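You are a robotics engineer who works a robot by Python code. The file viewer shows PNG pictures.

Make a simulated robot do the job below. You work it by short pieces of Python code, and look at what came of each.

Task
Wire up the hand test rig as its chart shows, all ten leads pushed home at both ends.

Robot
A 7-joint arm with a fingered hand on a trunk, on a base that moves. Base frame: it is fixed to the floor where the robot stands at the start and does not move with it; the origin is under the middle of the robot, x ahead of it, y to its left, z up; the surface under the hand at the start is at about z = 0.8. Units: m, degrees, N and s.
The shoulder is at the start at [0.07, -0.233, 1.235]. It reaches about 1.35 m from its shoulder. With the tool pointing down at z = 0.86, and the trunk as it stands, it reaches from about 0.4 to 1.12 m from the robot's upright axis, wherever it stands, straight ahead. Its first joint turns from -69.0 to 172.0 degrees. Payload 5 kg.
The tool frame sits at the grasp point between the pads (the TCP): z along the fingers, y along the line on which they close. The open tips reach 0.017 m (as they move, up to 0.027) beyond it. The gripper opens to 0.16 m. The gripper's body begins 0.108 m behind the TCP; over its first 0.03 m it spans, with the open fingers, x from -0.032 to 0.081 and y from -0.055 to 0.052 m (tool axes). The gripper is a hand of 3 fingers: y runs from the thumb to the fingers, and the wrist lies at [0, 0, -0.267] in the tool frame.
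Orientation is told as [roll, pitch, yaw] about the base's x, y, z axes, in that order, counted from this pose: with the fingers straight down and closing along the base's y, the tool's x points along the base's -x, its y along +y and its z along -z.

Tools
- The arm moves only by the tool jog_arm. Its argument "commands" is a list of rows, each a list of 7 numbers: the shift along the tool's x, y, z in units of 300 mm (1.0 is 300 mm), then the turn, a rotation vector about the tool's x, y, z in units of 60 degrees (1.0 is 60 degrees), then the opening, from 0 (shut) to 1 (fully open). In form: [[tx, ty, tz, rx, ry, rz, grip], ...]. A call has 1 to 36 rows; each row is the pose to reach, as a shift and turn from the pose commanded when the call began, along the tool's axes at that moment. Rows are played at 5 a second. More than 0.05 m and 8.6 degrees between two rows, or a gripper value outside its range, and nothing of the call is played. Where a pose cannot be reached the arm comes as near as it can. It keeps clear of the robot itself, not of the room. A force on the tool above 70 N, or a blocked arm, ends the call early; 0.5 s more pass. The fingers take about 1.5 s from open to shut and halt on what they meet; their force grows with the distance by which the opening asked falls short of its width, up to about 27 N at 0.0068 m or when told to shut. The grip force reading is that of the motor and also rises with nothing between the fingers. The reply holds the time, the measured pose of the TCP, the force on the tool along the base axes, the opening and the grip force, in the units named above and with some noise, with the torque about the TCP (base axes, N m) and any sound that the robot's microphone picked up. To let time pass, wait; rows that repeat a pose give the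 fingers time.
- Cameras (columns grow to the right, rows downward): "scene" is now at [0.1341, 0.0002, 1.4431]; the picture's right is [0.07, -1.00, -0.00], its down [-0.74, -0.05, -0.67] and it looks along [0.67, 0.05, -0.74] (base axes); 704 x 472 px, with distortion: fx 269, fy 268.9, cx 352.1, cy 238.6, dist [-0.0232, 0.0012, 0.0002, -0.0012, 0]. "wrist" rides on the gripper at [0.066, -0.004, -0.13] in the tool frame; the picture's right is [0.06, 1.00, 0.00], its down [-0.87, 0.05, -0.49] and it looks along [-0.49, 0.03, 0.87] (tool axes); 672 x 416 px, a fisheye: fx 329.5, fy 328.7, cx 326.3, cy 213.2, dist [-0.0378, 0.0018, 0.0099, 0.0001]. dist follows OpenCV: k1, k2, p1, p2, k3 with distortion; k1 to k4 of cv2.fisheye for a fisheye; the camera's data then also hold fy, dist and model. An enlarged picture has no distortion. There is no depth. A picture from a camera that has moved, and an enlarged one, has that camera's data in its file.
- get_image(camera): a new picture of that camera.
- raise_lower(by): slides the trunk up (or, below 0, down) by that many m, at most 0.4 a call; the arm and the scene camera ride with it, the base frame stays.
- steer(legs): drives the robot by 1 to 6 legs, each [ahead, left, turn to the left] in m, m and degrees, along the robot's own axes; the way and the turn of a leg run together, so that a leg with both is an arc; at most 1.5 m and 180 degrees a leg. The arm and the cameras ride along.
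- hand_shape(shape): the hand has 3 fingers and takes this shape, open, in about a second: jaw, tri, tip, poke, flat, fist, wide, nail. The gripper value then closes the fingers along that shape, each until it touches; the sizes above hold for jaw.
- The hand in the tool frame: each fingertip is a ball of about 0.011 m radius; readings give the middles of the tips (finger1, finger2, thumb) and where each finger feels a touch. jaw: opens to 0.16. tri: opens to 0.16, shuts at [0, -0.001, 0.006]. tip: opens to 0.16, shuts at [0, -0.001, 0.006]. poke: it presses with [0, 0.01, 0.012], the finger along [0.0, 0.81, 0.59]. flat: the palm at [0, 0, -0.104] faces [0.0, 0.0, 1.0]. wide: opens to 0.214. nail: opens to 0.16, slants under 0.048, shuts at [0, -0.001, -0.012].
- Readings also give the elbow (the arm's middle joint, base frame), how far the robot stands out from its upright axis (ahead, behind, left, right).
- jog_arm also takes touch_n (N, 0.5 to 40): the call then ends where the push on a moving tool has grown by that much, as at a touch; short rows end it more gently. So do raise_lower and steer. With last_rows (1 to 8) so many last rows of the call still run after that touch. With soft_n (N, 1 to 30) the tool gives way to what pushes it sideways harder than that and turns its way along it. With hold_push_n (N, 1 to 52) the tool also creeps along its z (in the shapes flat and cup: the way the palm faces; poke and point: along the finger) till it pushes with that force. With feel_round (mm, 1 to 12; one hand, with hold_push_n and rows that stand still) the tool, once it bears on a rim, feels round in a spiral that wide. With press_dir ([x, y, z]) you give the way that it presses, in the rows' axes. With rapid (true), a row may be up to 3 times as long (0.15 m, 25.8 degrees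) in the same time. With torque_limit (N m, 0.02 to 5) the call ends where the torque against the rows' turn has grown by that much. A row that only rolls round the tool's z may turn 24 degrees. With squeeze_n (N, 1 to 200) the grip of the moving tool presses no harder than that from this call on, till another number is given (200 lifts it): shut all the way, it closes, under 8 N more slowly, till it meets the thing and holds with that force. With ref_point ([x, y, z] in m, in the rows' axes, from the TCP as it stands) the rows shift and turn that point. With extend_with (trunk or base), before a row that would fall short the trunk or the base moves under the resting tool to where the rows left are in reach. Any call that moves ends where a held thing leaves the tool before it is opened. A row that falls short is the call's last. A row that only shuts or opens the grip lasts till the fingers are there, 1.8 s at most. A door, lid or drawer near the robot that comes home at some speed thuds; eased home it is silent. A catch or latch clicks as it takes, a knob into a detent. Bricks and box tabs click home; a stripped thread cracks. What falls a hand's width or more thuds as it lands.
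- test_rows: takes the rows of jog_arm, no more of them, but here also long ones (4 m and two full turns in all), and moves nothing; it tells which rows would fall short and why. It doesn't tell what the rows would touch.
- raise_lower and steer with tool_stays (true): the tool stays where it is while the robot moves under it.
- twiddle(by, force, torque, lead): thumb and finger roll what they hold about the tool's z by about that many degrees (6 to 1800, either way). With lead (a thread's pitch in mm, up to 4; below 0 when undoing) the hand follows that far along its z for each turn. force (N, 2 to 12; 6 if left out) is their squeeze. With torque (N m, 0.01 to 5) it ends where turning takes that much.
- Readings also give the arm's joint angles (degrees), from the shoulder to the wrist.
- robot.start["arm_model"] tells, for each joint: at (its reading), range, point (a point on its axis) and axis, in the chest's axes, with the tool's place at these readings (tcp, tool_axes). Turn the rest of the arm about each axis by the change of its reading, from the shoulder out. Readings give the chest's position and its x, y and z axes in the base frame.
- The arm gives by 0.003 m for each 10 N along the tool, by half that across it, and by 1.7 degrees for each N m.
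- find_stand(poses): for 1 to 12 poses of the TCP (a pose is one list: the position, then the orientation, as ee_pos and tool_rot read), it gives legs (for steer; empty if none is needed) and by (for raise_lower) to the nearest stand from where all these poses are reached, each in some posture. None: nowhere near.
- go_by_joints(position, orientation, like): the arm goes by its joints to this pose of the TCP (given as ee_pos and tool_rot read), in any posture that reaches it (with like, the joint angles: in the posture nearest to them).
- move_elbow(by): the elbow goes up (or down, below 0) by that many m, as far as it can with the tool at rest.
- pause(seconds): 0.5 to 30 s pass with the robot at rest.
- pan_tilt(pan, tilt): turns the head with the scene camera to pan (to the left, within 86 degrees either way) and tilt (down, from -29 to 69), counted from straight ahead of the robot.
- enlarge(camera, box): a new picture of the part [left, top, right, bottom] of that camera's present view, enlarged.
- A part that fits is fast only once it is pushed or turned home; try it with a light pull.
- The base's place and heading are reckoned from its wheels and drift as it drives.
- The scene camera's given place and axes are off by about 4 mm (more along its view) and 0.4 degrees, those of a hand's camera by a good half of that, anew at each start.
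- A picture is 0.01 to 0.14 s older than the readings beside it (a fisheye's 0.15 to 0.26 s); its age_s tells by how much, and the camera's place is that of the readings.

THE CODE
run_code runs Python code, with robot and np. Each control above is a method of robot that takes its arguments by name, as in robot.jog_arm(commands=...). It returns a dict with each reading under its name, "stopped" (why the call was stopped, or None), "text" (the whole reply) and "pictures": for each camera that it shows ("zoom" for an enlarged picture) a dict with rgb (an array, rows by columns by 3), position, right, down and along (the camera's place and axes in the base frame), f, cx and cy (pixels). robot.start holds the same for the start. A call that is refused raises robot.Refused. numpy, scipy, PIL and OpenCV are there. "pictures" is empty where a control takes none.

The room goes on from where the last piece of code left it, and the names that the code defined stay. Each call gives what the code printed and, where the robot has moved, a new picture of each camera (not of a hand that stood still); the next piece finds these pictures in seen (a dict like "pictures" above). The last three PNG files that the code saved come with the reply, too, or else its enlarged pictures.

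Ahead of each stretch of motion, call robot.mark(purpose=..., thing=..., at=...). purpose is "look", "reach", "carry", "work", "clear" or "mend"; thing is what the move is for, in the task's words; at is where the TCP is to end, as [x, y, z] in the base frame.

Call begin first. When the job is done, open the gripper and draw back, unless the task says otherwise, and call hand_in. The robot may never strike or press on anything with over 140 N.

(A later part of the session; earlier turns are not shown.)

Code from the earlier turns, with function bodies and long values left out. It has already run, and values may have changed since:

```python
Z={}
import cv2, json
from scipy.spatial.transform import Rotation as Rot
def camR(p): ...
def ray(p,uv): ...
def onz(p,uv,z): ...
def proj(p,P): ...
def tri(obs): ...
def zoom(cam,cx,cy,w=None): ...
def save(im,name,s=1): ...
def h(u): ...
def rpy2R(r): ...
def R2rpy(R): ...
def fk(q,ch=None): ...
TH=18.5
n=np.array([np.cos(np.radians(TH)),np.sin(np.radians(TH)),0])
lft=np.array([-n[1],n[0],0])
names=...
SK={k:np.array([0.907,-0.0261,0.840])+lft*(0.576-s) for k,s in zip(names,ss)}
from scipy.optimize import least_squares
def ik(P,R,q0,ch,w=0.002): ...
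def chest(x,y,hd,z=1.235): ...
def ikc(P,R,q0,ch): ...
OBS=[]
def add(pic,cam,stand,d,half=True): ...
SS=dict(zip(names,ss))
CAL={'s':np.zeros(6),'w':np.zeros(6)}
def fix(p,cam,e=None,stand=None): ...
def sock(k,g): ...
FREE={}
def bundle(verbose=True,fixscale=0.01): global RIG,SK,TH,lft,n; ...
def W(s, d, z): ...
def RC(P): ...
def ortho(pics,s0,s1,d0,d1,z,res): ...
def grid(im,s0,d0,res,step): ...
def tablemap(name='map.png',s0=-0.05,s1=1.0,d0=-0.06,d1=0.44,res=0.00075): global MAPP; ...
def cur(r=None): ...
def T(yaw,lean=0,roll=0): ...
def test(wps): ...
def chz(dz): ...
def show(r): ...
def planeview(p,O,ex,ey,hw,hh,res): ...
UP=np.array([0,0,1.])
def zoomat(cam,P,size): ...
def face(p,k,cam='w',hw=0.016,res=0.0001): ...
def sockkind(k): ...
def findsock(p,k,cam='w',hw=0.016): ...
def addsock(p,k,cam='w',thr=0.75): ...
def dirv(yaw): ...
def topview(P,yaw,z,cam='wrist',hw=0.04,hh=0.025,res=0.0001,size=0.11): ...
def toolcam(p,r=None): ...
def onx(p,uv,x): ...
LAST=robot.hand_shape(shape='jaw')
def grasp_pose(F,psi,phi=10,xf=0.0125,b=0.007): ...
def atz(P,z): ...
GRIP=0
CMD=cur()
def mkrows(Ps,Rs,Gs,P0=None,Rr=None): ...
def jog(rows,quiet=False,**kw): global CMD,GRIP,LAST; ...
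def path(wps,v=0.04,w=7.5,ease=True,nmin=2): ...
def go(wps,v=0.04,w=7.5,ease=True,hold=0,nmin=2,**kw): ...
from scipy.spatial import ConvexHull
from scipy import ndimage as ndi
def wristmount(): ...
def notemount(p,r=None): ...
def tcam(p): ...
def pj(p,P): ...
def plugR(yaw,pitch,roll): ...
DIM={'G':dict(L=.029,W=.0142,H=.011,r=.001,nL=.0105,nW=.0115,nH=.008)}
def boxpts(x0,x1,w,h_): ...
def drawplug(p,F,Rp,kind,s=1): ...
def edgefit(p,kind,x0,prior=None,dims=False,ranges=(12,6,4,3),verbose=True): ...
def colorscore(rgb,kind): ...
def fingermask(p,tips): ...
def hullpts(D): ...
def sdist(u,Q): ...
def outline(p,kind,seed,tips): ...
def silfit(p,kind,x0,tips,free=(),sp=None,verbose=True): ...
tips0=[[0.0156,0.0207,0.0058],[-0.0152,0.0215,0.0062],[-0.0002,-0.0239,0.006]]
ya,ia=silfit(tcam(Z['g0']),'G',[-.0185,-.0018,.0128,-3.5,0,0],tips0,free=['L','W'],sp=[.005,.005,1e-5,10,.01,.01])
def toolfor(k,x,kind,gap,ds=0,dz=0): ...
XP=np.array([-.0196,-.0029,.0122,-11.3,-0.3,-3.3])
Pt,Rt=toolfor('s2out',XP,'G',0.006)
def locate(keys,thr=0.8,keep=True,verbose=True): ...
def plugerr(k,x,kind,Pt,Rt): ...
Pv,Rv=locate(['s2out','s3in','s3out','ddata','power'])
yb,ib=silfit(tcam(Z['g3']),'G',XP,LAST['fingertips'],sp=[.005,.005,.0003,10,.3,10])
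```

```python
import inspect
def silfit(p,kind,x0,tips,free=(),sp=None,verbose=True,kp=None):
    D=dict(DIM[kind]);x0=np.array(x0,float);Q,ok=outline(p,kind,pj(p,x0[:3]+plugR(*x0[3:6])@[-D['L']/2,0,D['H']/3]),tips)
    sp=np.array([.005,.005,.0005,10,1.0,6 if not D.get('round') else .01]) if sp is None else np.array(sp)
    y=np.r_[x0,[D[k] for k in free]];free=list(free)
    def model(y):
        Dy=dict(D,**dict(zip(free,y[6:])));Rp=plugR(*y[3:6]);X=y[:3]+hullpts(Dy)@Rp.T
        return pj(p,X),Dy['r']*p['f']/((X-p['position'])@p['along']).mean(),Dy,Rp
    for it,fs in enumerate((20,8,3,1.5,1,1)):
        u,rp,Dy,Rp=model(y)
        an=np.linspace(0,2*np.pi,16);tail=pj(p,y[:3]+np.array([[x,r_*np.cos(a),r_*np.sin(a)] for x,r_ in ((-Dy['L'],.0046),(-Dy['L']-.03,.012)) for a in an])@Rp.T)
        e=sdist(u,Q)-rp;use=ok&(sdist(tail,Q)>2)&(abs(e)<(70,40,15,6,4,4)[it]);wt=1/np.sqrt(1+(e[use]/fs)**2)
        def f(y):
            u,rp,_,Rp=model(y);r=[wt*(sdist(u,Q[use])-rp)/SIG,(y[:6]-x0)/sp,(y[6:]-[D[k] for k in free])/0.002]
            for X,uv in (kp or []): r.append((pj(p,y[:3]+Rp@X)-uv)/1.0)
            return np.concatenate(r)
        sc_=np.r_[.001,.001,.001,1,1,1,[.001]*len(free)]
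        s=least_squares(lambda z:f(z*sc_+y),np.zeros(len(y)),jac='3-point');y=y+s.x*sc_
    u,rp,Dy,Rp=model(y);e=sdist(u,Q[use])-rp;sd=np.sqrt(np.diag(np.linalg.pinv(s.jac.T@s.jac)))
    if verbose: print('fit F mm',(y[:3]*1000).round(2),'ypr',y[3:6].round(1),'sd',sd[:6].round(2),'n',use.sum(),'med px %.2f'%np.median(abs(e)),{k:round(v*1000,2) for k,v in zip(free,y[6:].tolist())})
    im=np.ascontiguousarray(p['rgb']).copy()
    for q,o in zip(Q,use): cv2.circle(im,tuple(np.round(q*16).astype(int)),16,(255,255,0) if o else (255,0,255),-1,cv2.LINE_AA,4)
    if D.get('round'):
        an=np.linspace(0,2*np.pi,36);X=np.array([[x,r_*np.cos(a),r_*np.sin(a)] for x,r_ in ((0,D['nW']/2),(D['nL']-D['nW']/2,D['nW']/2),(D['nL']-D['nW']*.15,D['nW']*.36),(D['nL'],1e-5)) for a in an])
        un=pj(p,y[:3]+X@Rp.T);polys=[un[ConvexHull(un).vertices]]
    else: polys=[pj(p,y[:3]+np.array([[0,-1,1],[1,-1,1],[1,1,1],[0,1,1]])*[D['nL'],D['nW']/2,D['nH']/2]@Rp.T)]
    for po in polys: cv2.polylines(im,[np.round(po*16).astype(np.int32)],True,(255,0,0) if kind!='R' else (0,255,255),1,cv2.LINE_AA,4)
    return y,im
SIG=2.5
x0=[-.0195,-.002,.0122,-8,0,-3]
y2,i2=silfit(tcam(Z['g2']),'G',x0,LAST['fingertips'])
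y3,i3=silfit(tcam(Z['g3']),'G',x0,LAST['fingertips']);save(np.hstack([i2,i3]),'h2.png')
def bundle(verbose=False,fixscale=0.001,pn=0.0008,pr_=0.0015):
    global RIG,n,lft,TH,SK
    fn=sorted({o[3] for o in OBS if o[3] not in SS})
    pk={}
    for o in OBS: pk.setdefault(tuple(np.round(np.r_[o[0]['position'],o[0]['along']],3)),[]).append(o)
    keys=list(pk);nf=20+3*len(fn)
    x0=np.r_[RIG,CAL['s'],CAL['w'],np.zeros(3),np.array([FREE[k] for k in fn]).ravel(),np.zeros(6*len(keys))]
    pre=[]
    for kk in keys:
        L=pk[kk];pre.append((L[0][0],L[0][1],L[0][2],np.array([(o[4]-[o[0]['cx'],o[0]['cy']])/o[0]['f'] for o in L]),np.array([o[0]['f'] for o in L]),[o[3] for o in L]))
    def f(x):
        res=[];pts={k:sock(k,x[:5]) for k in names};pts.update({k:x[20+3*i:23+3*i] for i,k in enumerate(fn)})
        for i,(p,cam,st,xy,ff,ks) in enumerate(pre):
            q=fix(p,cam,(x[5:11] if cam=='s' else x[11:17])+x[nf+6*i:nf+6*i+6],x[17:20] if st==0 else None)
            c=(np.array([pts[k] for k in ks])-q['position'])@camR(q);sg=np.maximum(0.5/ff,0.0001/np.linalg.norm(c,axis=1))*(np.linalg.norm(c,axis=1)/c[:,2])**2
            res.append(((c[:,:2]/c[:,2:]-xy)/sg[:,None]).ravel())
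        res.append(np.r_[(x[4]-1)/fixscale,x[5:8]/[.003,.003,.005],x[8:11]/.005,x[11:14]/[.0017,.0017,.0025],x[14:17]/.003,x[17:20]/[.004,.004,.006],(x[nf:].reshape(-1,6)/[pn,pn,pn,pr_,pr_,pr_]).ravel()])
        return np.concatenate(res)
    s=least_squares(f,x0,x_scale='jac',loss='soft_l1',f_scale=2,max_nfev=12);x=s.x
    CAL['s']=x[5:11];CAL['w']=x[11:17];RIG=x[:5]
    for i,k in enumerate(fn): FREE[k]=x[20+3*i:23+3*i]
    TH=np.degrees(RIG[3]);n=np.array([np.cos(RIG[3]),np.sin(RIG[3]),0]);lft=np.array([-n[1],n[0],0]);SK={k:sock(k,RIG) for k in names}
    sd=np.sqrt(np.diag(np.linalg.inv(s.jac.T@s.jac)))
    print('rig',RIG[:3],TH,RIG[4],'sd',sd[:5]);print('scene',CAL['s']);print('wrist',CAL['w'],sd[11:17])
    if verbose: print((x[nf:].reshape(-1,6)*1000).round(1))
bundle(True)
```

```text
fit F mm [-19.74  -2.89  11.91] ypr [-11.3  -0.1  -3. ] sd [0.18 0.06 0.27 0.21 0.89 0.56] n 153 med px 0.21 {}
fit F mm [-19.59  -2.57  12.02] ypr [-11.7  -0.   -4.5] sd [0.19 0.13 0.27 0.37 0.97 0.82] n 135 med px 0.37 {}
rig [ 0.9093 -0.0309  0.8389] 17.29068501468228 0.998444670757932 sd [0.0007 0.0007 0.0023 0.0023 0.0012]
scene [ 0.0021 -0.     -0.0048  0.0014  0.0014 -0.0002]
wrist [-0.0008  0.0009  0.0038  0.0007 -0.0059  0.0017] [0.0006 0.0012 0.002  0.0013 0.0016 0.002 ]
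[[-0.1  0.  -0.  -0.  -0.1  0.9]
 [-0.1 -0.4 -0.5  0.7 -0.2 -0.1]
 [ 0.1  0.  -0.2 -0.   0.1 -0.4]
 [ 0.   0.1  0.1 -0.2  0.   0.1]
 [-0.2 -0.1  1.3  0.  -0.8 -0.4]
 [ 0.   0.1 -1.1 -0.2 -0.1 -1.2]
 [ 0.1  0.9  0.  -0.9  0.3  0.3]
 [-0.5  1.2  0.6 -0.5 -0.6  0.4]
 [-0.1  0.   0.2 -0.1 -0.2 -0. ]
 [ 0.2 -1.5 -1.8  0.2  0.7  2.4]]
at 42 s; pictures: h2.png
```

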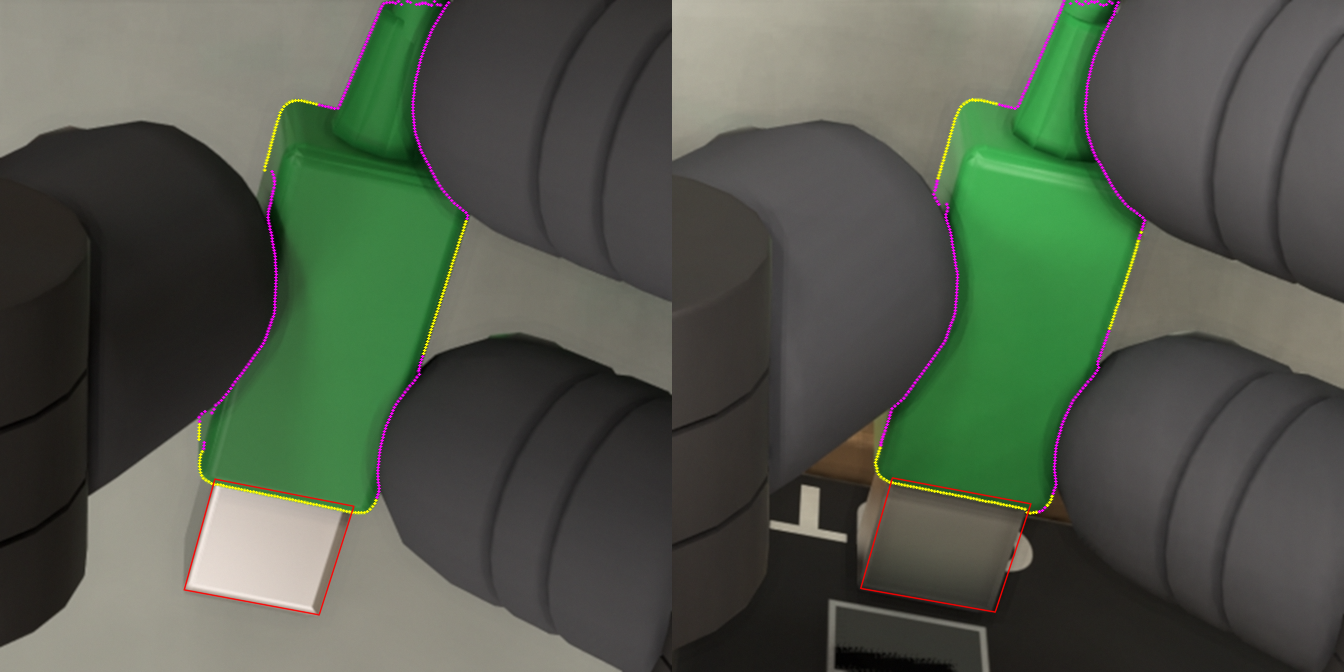

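```python
XP=(y2+y3)/2
Pv,Rv=locate(['s2out','s3in','s3out','ddata','power'],keep=False)
e,ypr=plugerr('s2out',XP,'G',Pv,Rv)
def correct(k,x,kind,Pv,Rv,gap,ds=0,dz=0,rot=True):
    """commanded pose that brings the plug to the wanted place, given the tool pose seen"""
    Pt,Rt=toolfor(k,x,kind,gap,ds,dz)
    if not rot:
        tip=x[:3]+plugR(*x[3:6])[:,0]*DIM[kind]['nL'];Pt=Pt+Rt@tip-Rv@tip;Rt=Rv
    return CMD[0]+(Pt-Pv),(Rt@Rv.T)@CMD[1]
Pc,Rc=correct('s2out',XP,'G',Pv,Rv,0.002)
robot.mark(purpose='work',thing='green lead plug into SERVO 2 OUT',at=list(Pc+n*0.012))
go([(Pc,Rc,None)],v=0.003,ease=False,hold=1)
Pv,Rv=locate(['s2out','s3in','s3out','ddata','power'])
Z['g3']=zoom('wrist',330,215,120)
y3,i3=silfit(tcam(Z['g3']),'G',XP,LAST['fingertips']);e,ypr=plugerr('s2out',XP,'G',Pv,Rv);save(i3,'h2.png')
```

```text
s2out 0.77 [0.4 2.2];   s3in 0.93 [-3.2  2.7];   s3out 0.91 [-4.3  2.8];   ddata 0.91 [4.5 1.2];   power 0.98 [4.6 1.2];
   cam shift (s,d,z) mm [-0.17  2.19  0.92] rot [ 0.02  0.03 -0.13] res 1.9
nose tip off socket (s,gap,z) mm [ 0.38  7.63 -0.54] plug ypr [-0.4 -0.2 -0.6]
t 42.6 rig [0.6729 0.0329 0.8517] rpy [3.8, -0.8, 29.1] F(s,-d,z) [-0.9 -4.9  0.8] T [0.0, 0.07, 0.05] gap 0.009 gf 8.0 q [113, 56, -128, 93, -69, 14, 24] stop None
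    fingertips: [[0.015, 0.0154, 0.0062], [-0.0146, 0.0166, 0.0071], [0.0006, -0.0146, 0.004]]
    touch: [[0.0082, 0.0114, 0.0081], [-0.0134, 0.0068, 0.0073], [-0.0025, -0.0061, 0.0062]]
    joints allow a turn about the tool's z of: [150.0, -200.0]
    meas-cmd mm (s,d,z) [ 0.2  1.9 -0. ] rot [ 0.12 -0.48  0.11]
   s2out 0.75 [-1.4  2.4];   s3in 0.97 [-2.3  2.1];   s3out 0.96 [-2.4  2. ];   ddata 0.98 [2.1 2.8];   power 0.98 [1.3 2.7];
   cam shift (s,d,z) mm [ 1.37  0.71 -1.09] rot [-0.03  0.02  0.05] res 0.4
fit F mm [-19.24  -1.5   12.07] ypr [-10.5   0.   -5.3] sd [0.19 0.12 0.28 0.37 0.97 0.81] n 136 med px 0.22 {}
nose tip off socket (s,gap,z) mm [1.92 1.12 1.06] plug ypr [0.2 0.  0. ]
at 43 s; pictures: scene, wrist, h2.png
```

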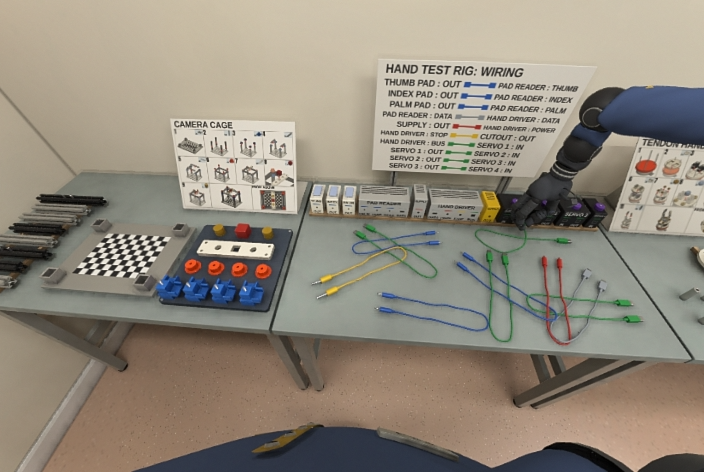

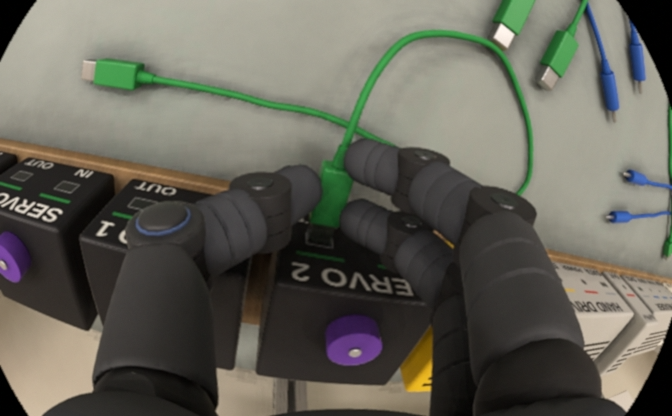

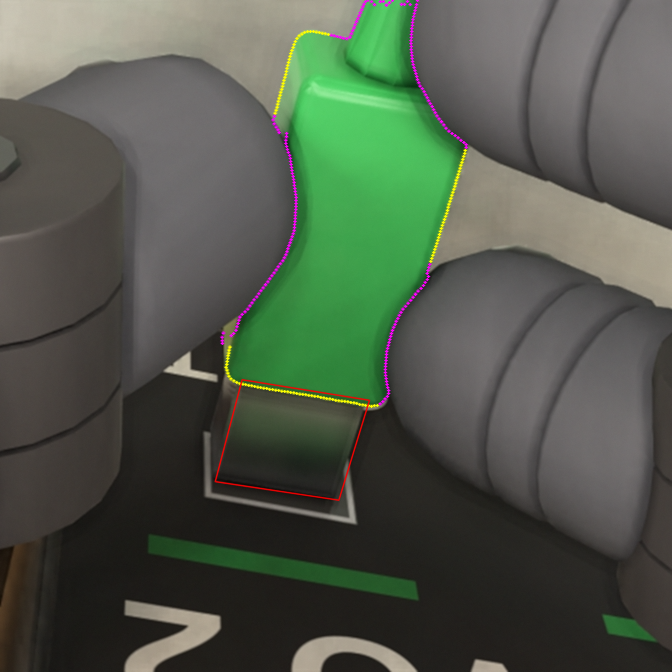

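```python
e,ypr=plugerr('s2out',y3,'G',Pv,Rv)
go([(CMD[0]+n*0.007+lft*0.001,CMD[1],None)],v=0.0015,ease=False,touch_n=8)
Pv,Rv=locate(['s3in','s3out','ddata','power'])
Z['g3']=zoom('wrist',330,215,120)
y3,i3=silfit(tcam(Z['g3']),'G',y3,LAST['fingertips']);e,ypr=plugerr('s2out',y3,'G',Pv,Rv);save(i3,'h2.png')
```

```text
nose tip off socket (s,gap,z) mm [0.6  1.79 1.02] plug ypr [ 1.2  0.  -1.5]
t 43.9 rig [0.6712 0.0276 0.8513] rpy [3.7, -0.6, 28.9] F(s,-d,z) [-0.4 -9.6  3.2] T [0.01, 0.05, 0.09] gap 0.0093 gf 7.9 q [112, 55, -128, 92, -68, 15, 24] stop None
    fingertips: [[0.015, 0.0154, 0.0062], [-0.0155, 0.0145, 0.0052], [0.0006, -0.0146, 0.004]]
    touch: [[0.0091, 0.0115, 0.0073], [-0.0139, 0.0072, 0.0055], [-0.0023, -0.0058, 0.0063]]
    joints allow a turn about the tool's z of: [150.0, -200.0]
    meas-cmd mm (s,d,z) [-0.5  3.5 -0.4] rot [-0.06 -0.35 -0.09]
   s3in 0.97 [-3.2  0.4];   s3out 0.95 [-3.6  0.4];   ddata 0.97 [-0.6 -0. ];   power 0.98 [-0.9 -0. ];
   cam shift (s,d,z) mm [1.96 0.66 0.79] rot [-0.03 -0.01 -0.05] res 0.3
fit F mm [-19.76  -1.75  11.56] ypr [-10.9  -0.2  -4.7] sd [0.22 0.13 0.34 0.37 0.97 0.86] n 125 med px 0.30 {}
nose tip off socket (s,gap,z) mm [-0.1  -3.41  0.79] plug ypr [ 0.8 -0.1 -1. ]
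at 44 s; pictures: scene, wrist, h2.png
```

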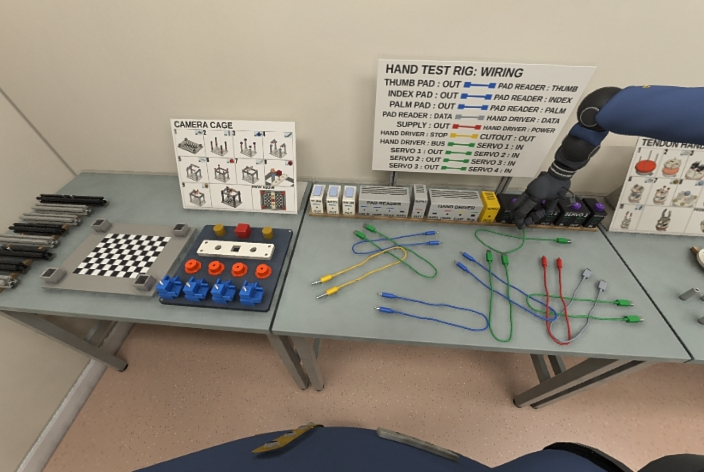

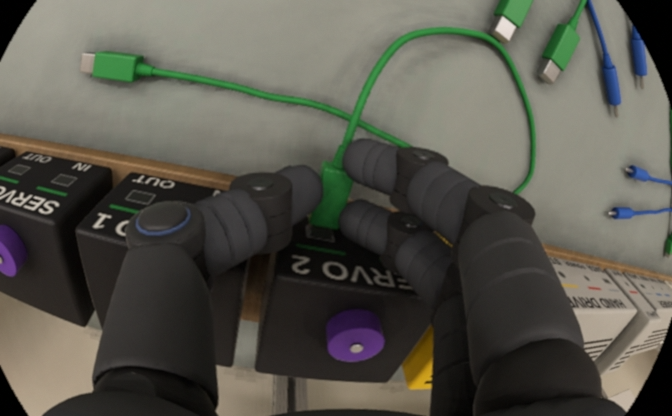

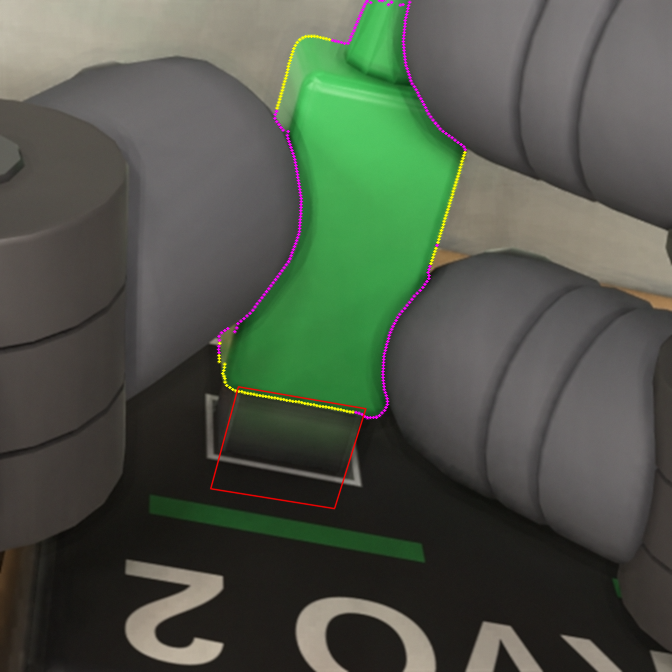

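```python
go([(CMD[0]+n*0.009+UP*0.0006,CMD[1],None)],v=0.0015,ease=False,touch_n=10)
Pv,Rv=locate(['s3in','s3out','ddata','power'])
Z['g3']=zoom('wrist',330,215,120)
y3,i3=silfit(tcam(Z['g3']),'G',y3,LAST['fingertips']);e,ypr=plugerr('s2out',y3,'G',Pv,Rv);save(i3,'h2.png')
```

```text
t 46.1 rig [0.6709 0.0201 0.8517] rpy [3.9, -0.2, 29.0] F(s,-d,z) [ 0.6 -4.3  2.9] T [0.04, 0.01, 0.04] gap 0.0099 gf 7.8 q [112, 54, -128, 91, -68, 15, 24] stop stopped in row 7: the force on the tool changed by as much as was asked; the commanded pose now lies on the row's line, as far along as the tool got
    fingertips: [[0.015, 0.0154, 0.0062], [-0.0155, 0.0145, 0.0052], [0.0006, -0.0146, 0.004]]
    touch: [[0.0096, 0.0111, 0.009], [-0.0172, 0.0096, 0.0065], [-0.0011, -0.0064, 0.0061]]
    joints allow a turn about the tool's z of: [150.0, -200.0]
    heard: snap
    stopped in row 7: the force on the tool changed by as much as was asked; the commanded pose now lies on the row's line, as far along as the tool got
    meas-cmd mm (s,d,z) [-0.8 -0.  -0.3] rot [-0.08  0.1   0.01]
   s3in 0.95 [-3.4  0.8];   s3out 0.93 [-3.4  0.7];   ddata 0.98 [1.6 2.1];   power 0.98 [0.8 2. ];
   cam shift (s,d,z) mm [2.42 0.68 0.04] rot [-0.06 -0.01  0.07] res 0.7
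fit F mm [-19.41  -2.51  10.94] ypr [-12.5  -0.4  -5. ] sd [0.23 0.13 0.36 0.38 0.98 0.89] n 126 med px 0.41 {}
nose tip off socket (s,gap,z) mm [ 0.01 -9.54  1.81] plug ypr [-0.8  0.1 -1.2]
at 46 s; pictures: scene, wrist, h2.png
```

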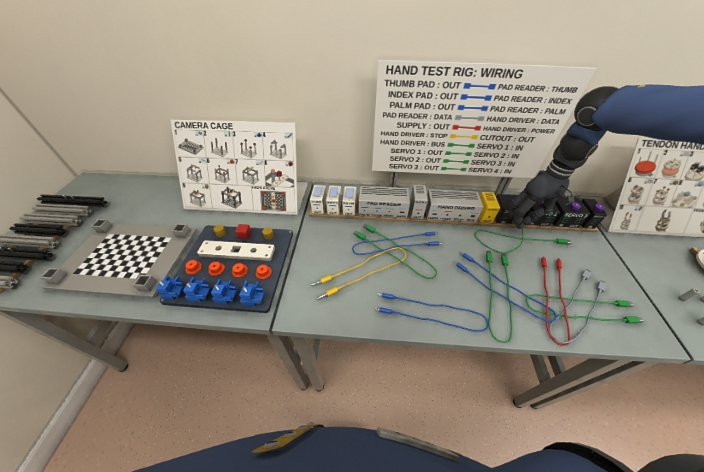

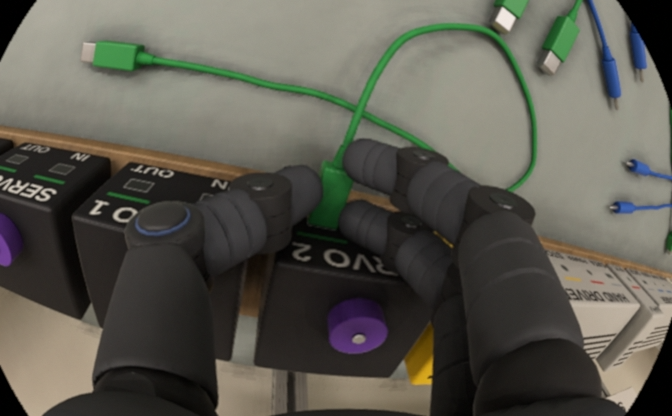

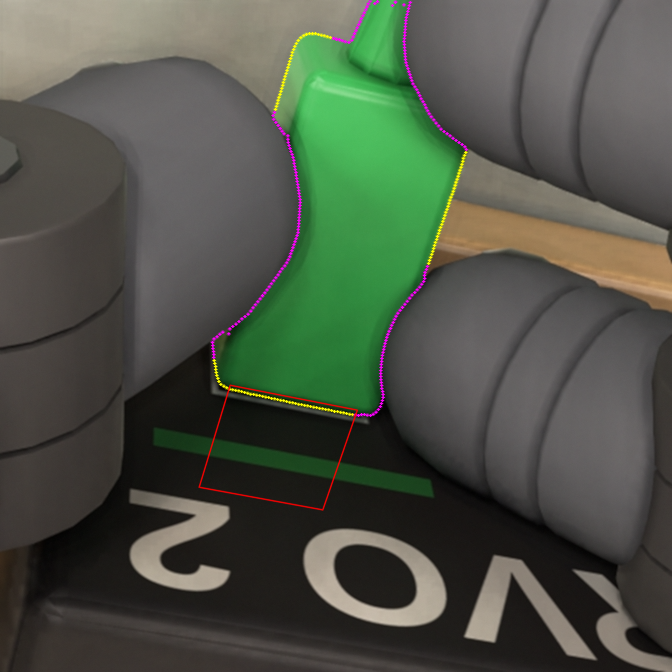

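```python
g3a=Z['g3']
go([(CMD[0]+n*0.003,CMD[1],None)],v=0.0015,ease=False,hold=1)
Pv,Rv=locate(['s3in','s3out','ddata','power'])
Z['g3']=zoom('wrist',330,215,120)
y3,i3=silfit(tcam(Z['g3']),'G',y3,LAST['fingertips']);e,ypr=plugerr('s2out',y3,'G',Pv,Rv)
save(np.hstack([g3a['rgb'][300:500,170:450],Z['g3']['rgb'][300:500,170:450]]),'h2.png',2.4)
```

```text
t 46.9 rig [0.671  0.0197 0.8517] rpy [3.9, -0.5, 29.0] F(s,-d,z) [  0.  -16.8   3.6] T [0.0, 0.02, -0.01] gap 0.0099 gf 8.2 q [112, 54, -128, 91, -68, 15, 24] stop None
    fingertips: [[0.015, 0.0154, 0.0062], [-0.0155, 0.0145, 0.0052], [0.0006, -0.0146, 0.004]]
    touch: [[0.0096, 0.0108, 0.009], [-0.0193, 0.0096, 0.0063], [-0.0022, -0.0066, 0.0054]]
    joints allow a turn about the tool's z of: [150.0, -200.0]
    meas-cmd mm (s,d,z) [-0.6  2.6 -0.3] rot [ 0.06 -0.17  0.01]
   s3in 0.94 [-4.4  2.8];   s3out 0.55 [-4.5  2.9];   ddata 0.98 [3.4 1.6];   power 0.98 [2.6 1.8];
   cam shift (s,d,z) mm [1.71 1.59 0.42] rot [ 0.04  0.04 -0.06] res 1.0
fit F mm [-18.88  -2.32  10.49] ypr [-12.4  -0.7  -4.6] sd [0.21 0.14 0.33 0.41 0.98 0.87] n 125 med px 0.33 {}
nose tip off socket (s,gap,z) mm [-0.18 -9.16  2.64] plug ypr [-0.6 -0.3 -0.8]
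at 47 s; pictures: scene, wrist, h2.png
```

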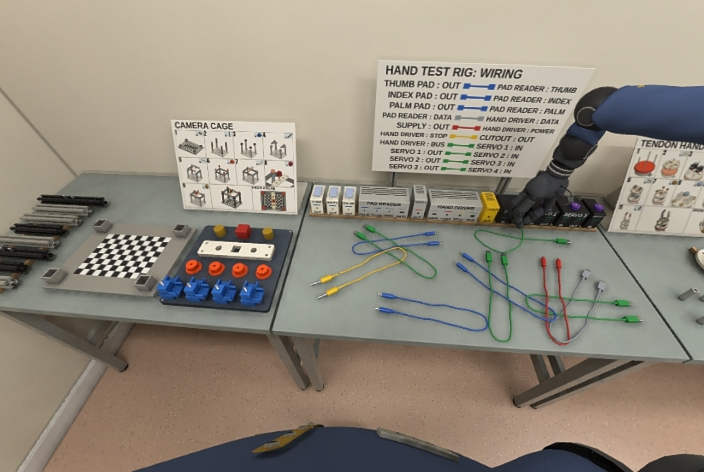

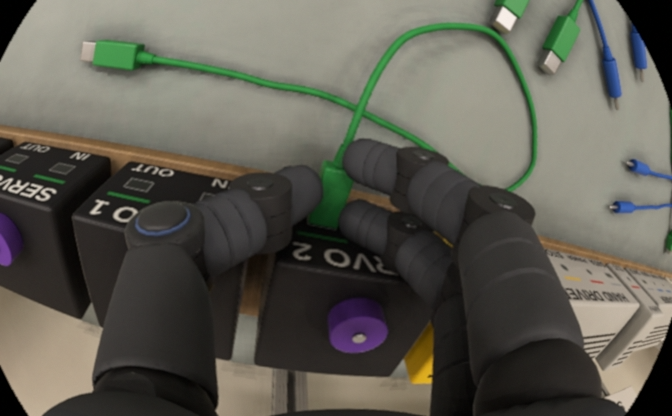

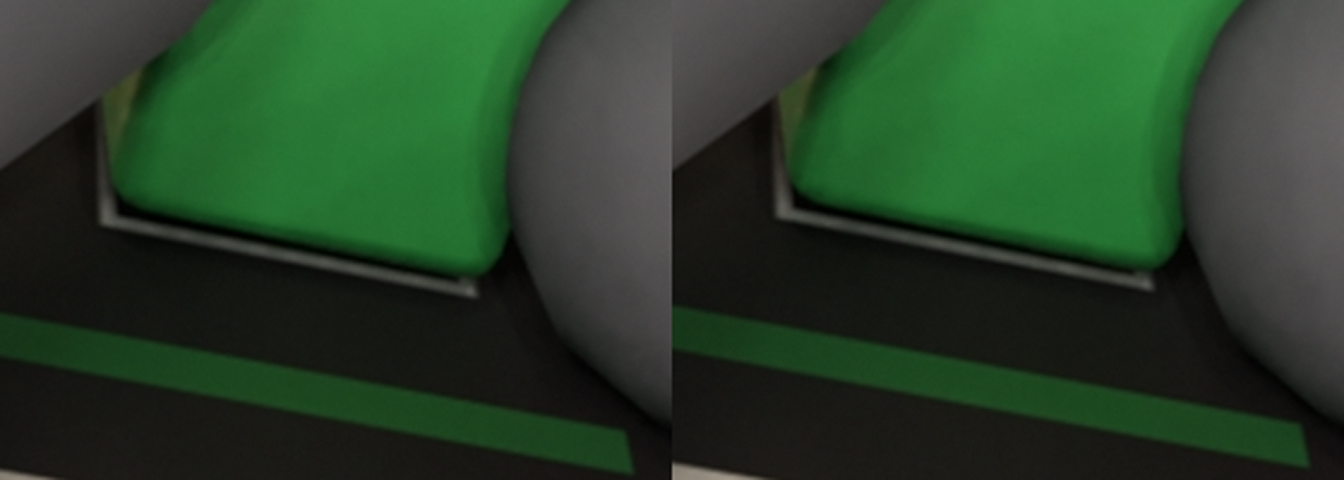

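```python
TZ=0.8010
DIM['B']=dict(L=.029,W=.011,H=.011,r=.0008,nL=.014,nW=.0035,round=True)
DIM['R']=dict(L=.029,W=.013,H=.013,r=.0008,nL=.009,nW=.0055,round=True)
DIM['Y']=dict(L=.029,W=.015,H=.015,r=.0008,nL=.030,nW=.0063,round=True)
DIM['Gy']=dict(L=.029,W=.018,H=.009,r=.001,nL=.007,nW=.012,nH=.0045)
def reframe(p,O,R):
    q=dict(p);Rc=R.T@camR(p);q.update(position=R.T@(p['position']-O),right=Rc[:,0],down=Rc[:,1],along=Rc[:,2]);return q
def ontable(kind,C,yaw,cam='wrist',free=(),size=None,tips=True,tz=None):
    """C: rough body centre (world). returns front centre F, yaw, picture"""
    D=DIM[kind];z=(TZ if tz is None else tz)+D['H']/2;C=atz(C,z)
    p=fix(zoomat(cam,C,size or (0.075 if cam=='wrist' else 0.2)),cam[0])
    if cam=='scene':
        u=pj(p,C);l,t=int(max(0,u[0]-80)),int(max(0,u[1]-80));p=dict(p);p['rgb']=cv2.resize(p['rgb'][t:t+160,l:l+160],None,fx=3,fy=3,interpolation=cv2.INTER_CUBIC)
        p['f']*=3;p['cx']=(p['cx']-l+.5)*3-.5;p['cy']=(p['cy']-t+.5)*3-.5
    m=ndi.binary_opening(colorscore(p['rgb'],kind)>0,iterations=1);dt=ndi.distance_transform_edt(m);u=pj(p,C)
    rpx=min(D['W'],D['H'])/2*p['f']/((C-p['position'])@p['along']);lab,N_=ndi.label(dt>0.62*rpx)
    if N_:
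        cs=np.array(ndi.center_of_mass(dt,lab,range(1,N_+1)))[:,::-1];ar=np.bincount(lab.ravel())[1:];j=np.argmin(np.linalg.norm(cs-u,axis=1)+1e4*(ar<0.3*ar.max()));C=onz(p,cs[j],z)
    O=C+dirv(yaw)*D['L']/2;R=T(yaw);q=reframe(p,O,R)
    tp=None
    if cam=='wrist' and tips:
        fm=fingermask(tcam(p),LAST['fingertips']);tp=fm
    y,im=silfit(q,kind,np.zeros(6),tp,free=free,sp=[.01,.01,1e-5,20,.01,.01],verbose=False)
    F=O+R@y[:3];psi=yaw+y[3];print(kind,cam,'F rig',RC(F).round(4),'yaw %.1f'%psi,(y[6:]*1000).round(2))
    return F,psi,im
_fm=fingermask
def fingermask(p,tips): return tips if isinstance(tips,np.ndarray) and tips.dtype==bool else _fm(p,tips)
wf=fix(seen['wrist'],'w');print(RC(onz(wf,[(95,53),(135,58)],0.807)[0]),RC(onz(wf,[(95,53),(135,58)],0.807)[1]))
C=onz(wf,(115,55),0.807)
Fa,psa,ia=ontable('G',C,-80);Fb,psb,ib=ontable('G',C,-80,'scene')
save(np.hstack([cv2.resize(ia,(480,480)),cv2.resize(ib,(480,480))]),'h2.png')
```

```text
[0.8183 0.059  0.807 ] [0.7888 0.0576 0.807 ]
G wrist F rig [0.8164 0.0599 0.8065] yaw -76.0 []
G scene F rig [0.817  0.0628 0.8065] yaw -75.8 []
at 47 s; pictures: h2.png
```

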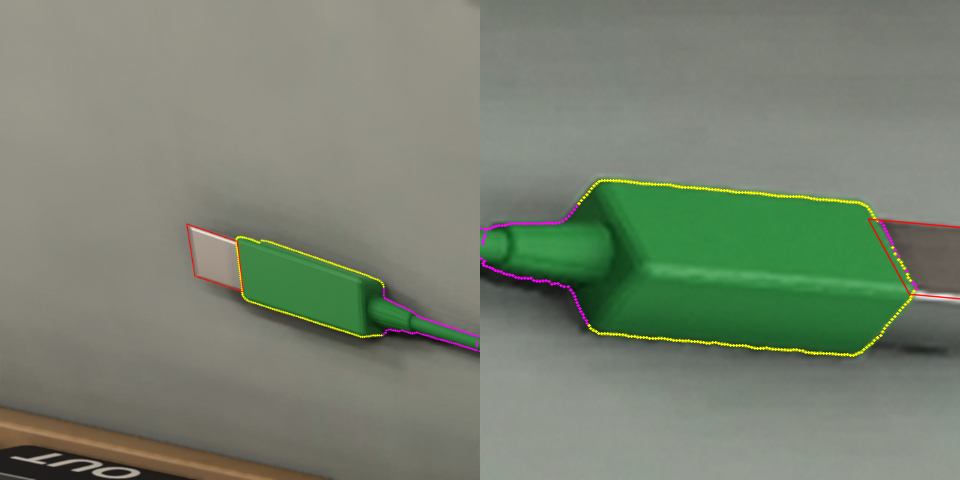

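```python
def release_rows(gap=0.021,back=0.0035):
    P,R=CMD;P1=P-n*back
    return [(P1,R,gap),(P1-n*0.0005,R,gap)]
def leave_and_go(wps,gap=0.021,back=0.003,up=0.035,v=0.035,**kw):
    """open, rise off the plug, then follow wps - one call"""
    global CMD,GRIP
    C0,G0=CMD,GRIP;pre=release_rows(gap,back)
    CMD=(pre[-1][0],pre[-1][1]);GRIP=gap/.16
    rows=path([(CMD[0]+UP*up-n*0.006,CMD[1],gap,0.016)]+wps,v)
    P1,R1=CMD;poses=[(P1+R1@np.array(r[:3])*.3,R1@Rot.from_rotvec(np.radians(np.array(r[3:6])*60)).as_matrix(),r[6]*.16) for r in rows]
    CMD,GRIP=C0,G0;al=pre+poses
    rows=mkrows([a[0] for a in al],[a[1] for a in al],[a[2]/.16 for a in al])
    if len(rows)>36:
        jog(rows[:30],quiet=True);al=al[30:];rows=mkrows([a[0] for a in al],[a[1] for a in al],[a[2]/.16 for a in al])
    return jog(rows,**kw)
F=(Fa+Fb)/2;psi=-76
G,RG=grasp_pose(F,psi,phi=7,xf=0.0065);print(RC(G));G=G-n*(0.0685-RC(G)[1])
robot.mark(purpose='reach',thing='green lead, second plug',at=list(atz(G,0.819)))
leave_and_go([(W(.74,.085,.895),T(-20),0.032),(atz(G,0.875)-n*0.004,RG,0.032),(atz(G,0.85),RG,0.032,0.015)])
Pv,Rv=locate(['s1in','s1out','s2in']);print(RC(Pv))
Fa,psa,ia=ontable('G',F-dirv(psi)*.0145,psi);save(ia,'h2.png')
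Z['h1']=zoomat('scene',SK['s2out'],0.15);save(Z['h1'],'h1.png',1)
```

```text
[0.7973 0.0611 0.8065]
t 52.2 rig [0.7965 0.0683 0.8484] rpy [0.6, -0.2, -68.9] F(s,-d,z) [-0.2 -0.2  0.4] T [-0.02, -0.02, 0.01] gap 0.0292 gf 0.0 q [111, 64, -124, 90, -75, 8, 111] stop None
    fingertips: [[0.0151, 0.0264, 0.0064], [-0.0155, 0.0261, 0.0068], [0.0001, -0.027, 0.0054]]
    joints allow a turn about the tool's z of: [60.0, -280.0]
    meas-cmd mm (s,d,z) [-0.7 -0.2 -1.6] rot [ 0.03 -0.63  0.1 ]
   s1in 0.94 [-0.4 -1.2];   s1out 0.90 [-0.1 -1.3];
   cam shift (s,d,z) mm [ 0.32 -0.51  0.28] rot [-0.01 -0.01  0.01] res 0.2
[0.7979 0.0684 0.8491]
G wrist F rig [0.8177 0.0618 0.8065] yaw -75.5 []
at 52 s; pictures: scene, wrist, h2.png, h1.png
```

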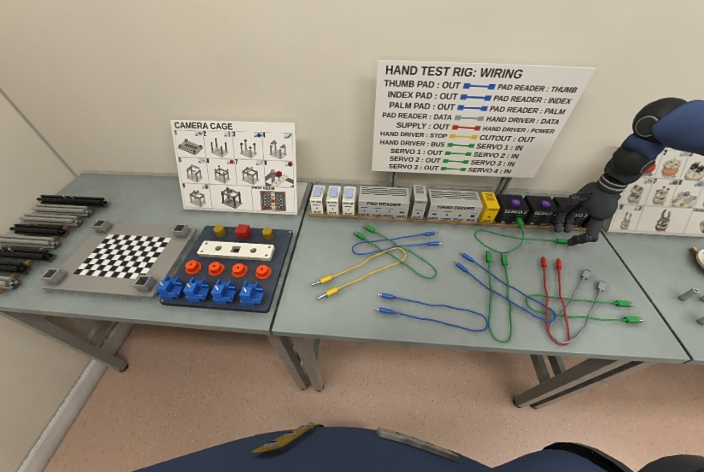

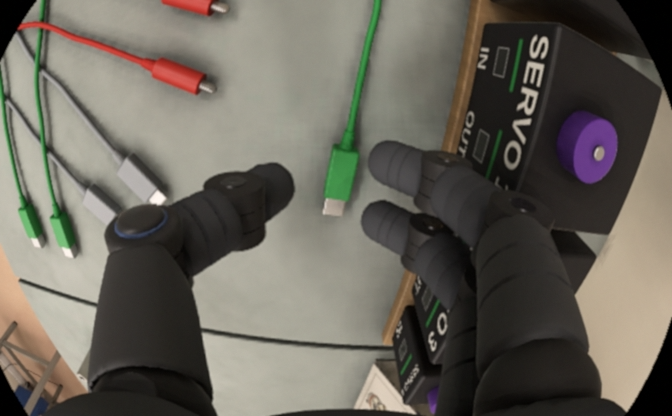

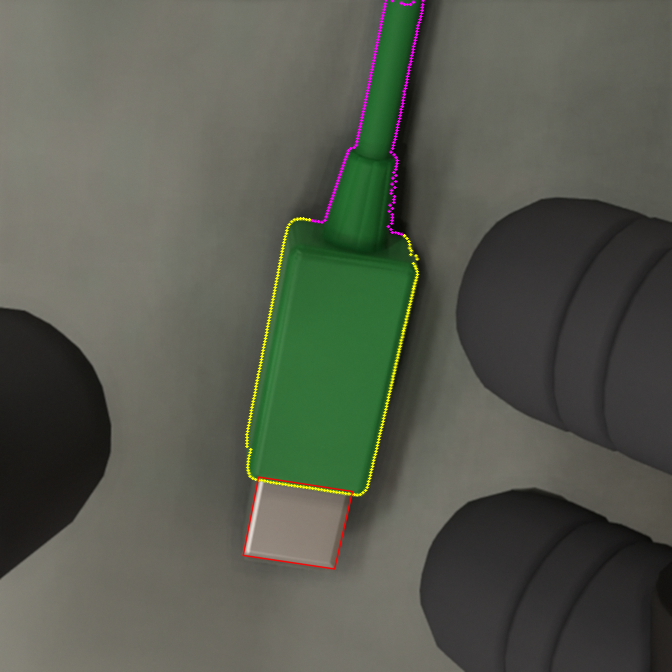

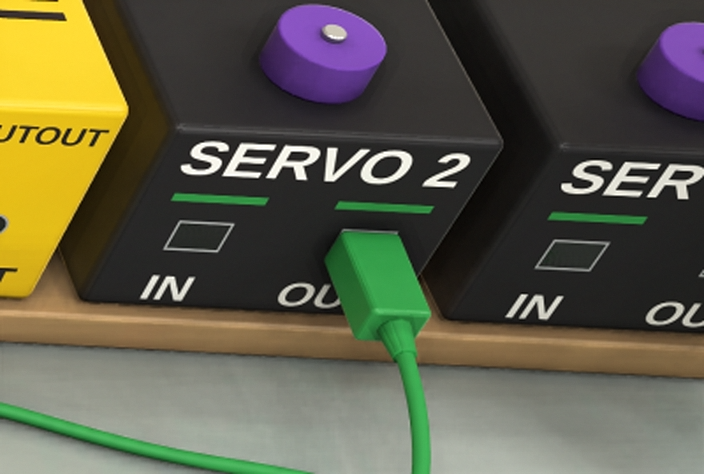

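```python
def campose():
    p=robot.get_image(camera='wrist')['pictures']['wrist'];q=fix(p,'w');tc=tcam(p);Rt=camR(q)@camR(tc).T
    return q['position']-Rt@tc['position'],Rt
def rel(Pt,Rt,Pv=None,Rv=None):
    if Pv is None: Pv,Rv=campose()
    return CMD[0]+(Pt-Pv),(Rt@Rv.T)@CMD[1]
def inhand(kind,x0,w=110,**kw):
    p=zoom('wrist',330,200 if kind!='Y' else 222,w if kind!='Y' else 150);Z['ih']=p
    return silfit(tcam(p),kind,x0,LAST['fingertips'],**kw)
def totool(F,psi):
    Pv,Rv=campose();a=Rv.T@dirv(psi);return np.r_[Rv.T@(F-Pv),np.degrees(np.arctan2(a[1],-a[0])),0,0]
F,psi=Fa,psa
G,RG=grasp_pose(F,psi,phi=7,xf=0.0065);G=G-n*(0.068-RC(G)[1])
Pc,Rc=rel(atz(G,0.8215),RG)
go([(Pc,Rc,None)],v=0.008,hold=1)
Fa,psa,ia=ontable('G',F-dirv(psi)*.0145,psi);save(ia,'h2.png');x=totool(Fa,psa);print(x[:3]*1000,x[3],RC(campose()[0]))
```

```text
t 53.8 rig [0.7982 0.0704 0.8225] rpy [0.5, 0.0, -69.0] F(s,-d,z) [-1.  -6.8  1.5] T [0.11, -0.47, -0.05] gap 0.0293 gf 0.1 q [109, 65, -124, 90, -73, 8, 111] stop None
    fingertips: [[0.0151, 0.0264, 0.0064], [-0.0147, 0.0246, 0.0057], [0.0001, -0.027, 0.0054]]
    touch: [-, [-0.0162, 0.0698, -0.0517], -]
    joints allow a turn about the tool's z of: [60.0, -280.0]
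    meas-cmd mm (s,d,z) [ 0.2  2.8 -0.2] rot [ 0.1  -1.09 -0.37]
G wrist F rig [0.8179 0.0623 0.8065] yaw -76.8 []
[-19.7299   5.7878  16.6287] -7.838749783145974 [0.7987 0.0694 0.8231]
at 54 s; pictures: scene, wrist, h2.png
```

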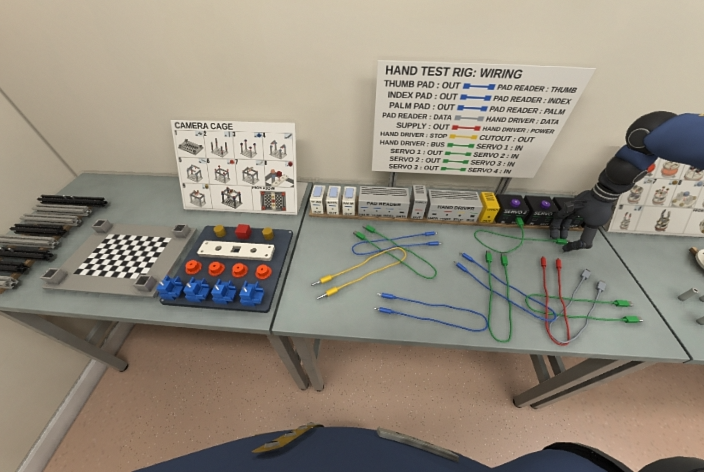

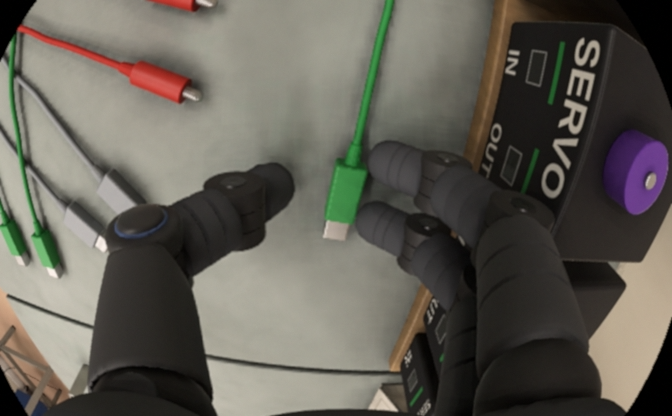

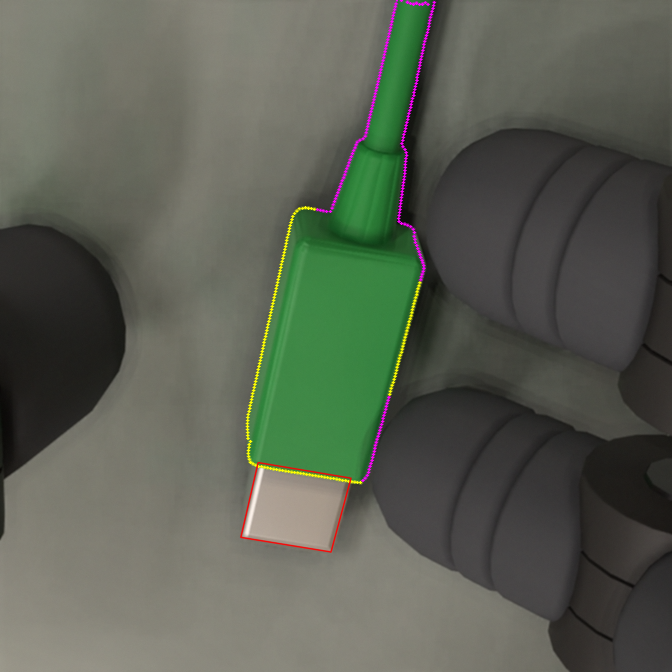

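```python
def close_and_lift(Pc,Rc,sq=8,lift=0.024,pre=1):
    jog(mkrows([Pc]*pre,[Rc]*pre,[GRIP]*pre),quiet=True)
    jog(mkrows([Pc]*3,[Rc]*3,[0,0,0]),squeeze_n=sq,hold_push_n=3)
Pc=CMD[0]-n*0.0045-UP*0.003
close_and_lift(Pc,CMD[1])
y0,i0=inhand('G',[-.0196,-.002,.0126,-9,0,0])
P,R=CMD
robot.mark(purpose='carry',thing='green lead plug to SERVO 3 IN',at=list(W(.822,.037,.851)))
go([(P+UP*0.03-n*0.012,R,None)],v=0.008)
y1,i1=inhand('G',[-.0196,-.002,.0120,-9,0,-3]);save(np.hstack([i0,i1]),'h2.png')
```

```text
t 56.2 rig [0.7966 0.0728 0.8185] rpy [-0.2, 0.1, -68.8] F(s,-d,z) [-0.2 -0.7  1.9] T [0.0, 0.03, 0.01] gap 0.007 gf 8.3 q [108, 64, -124, 90, -73, 8, 111] stop None
    mean force: [-0.44, 0.11, 2.13]
    fingertips: [[0.0144, 0.0141, 0.0068], [-0.0151, 0.0172, 0.0056], [-0.0003, -0.0139, 0.0051]]
    touch: [[0.0101, 0.0083, 0.009], [-0.014, 0.0086, 0.007], [-0.0005, -0.0048, 0.0067]]
    joints allow a turn about the tool's z of: [60.0, -280.0]
    meas-cmd mm (s,d,z) [0. 0. 0.] rot [0. 0. 0.]
fit F mm [-21.3   0.7  12.4] ypr [-5.2 -0.1  0.3] sd [0.24 0.1  0.34 0.43 0.99 1.28] n 94 med px 0.25 {}
t 57.9 rig [0.7964 0.0834 0.8436] rpy [-0.2, 0.1, -68.8] F(s,-d,z) [ 0.4 -0.1 -0.1] T [-0.02, 0.02, 0.01] gap 0.0 gf 3.4 q [110, 66, -122, 92, -76, 8, 111] stop stopped in row 6: the held thing left the tool; the commanded pose is now the measured one
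    fingertips: [[0.0143, 0.0078, 0.0058], [-0.0152, 0.0102, 0.0054], [0.0008, -0.0079, 0.005]]
    joints allow a turn about the tool's z of: [60.0, -280.0]
    stopped in row 6: the held thing left the tool; the commanded pose is now the measured one
    meas-cmd mm (s,d,z) [0. 0. 0.] rot [0. 0. 0.]
Traceback (most recent call last):
  File "code51", line 11, in <module>
    y1,i1=inhand('G',[-.0196,-.002,.0120,-9,0,-3]);save(np.hstack([i0,i1]),'h2.png')
          ~~~~~~^^^^^^^^^^^^^^^^^^^^^^^^^^^^^^^^^^
  File "code50", line 10, in inhand
    return silfit(tcam(p),kind,x0,LAST['fingertips'],**kw)
  File "code43", line 4, in silfit
    D=dict(DIM[kind]);x0=np.array(x0,float);Q,ok=outline(p,kind,pj(p,x0[:3]+plugR(*x0[3:6])@[-D['L']/2,0,D['H']/3]),tips)
                                                 ~~~~~~~^^^^^^^^^^^^^^^^^^^^^^^^^^^^^^^^^^^^^^^^^^^^^^^^^^^^^^^^^^^^^^^^^
  File "code40", line 31, in outline
    u=np.round(seed).astype(int);win=lab[max(0,u[1]-30):u[1]+30,max(0,u[0]-30):u[0]+30];l=np.bincount(win[win>0]).argmax();m=ndi.binary_fill_holes(lab==l)
                                                                                          ~~~~~~~~~~~~~~~~~~~~~~~~~~~~~~^^
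ValueError: attempt to get argmax of an empty sequence
at 58 s; pictures: scene, wrist, 269_zoom.png, 271_zoom.png
```

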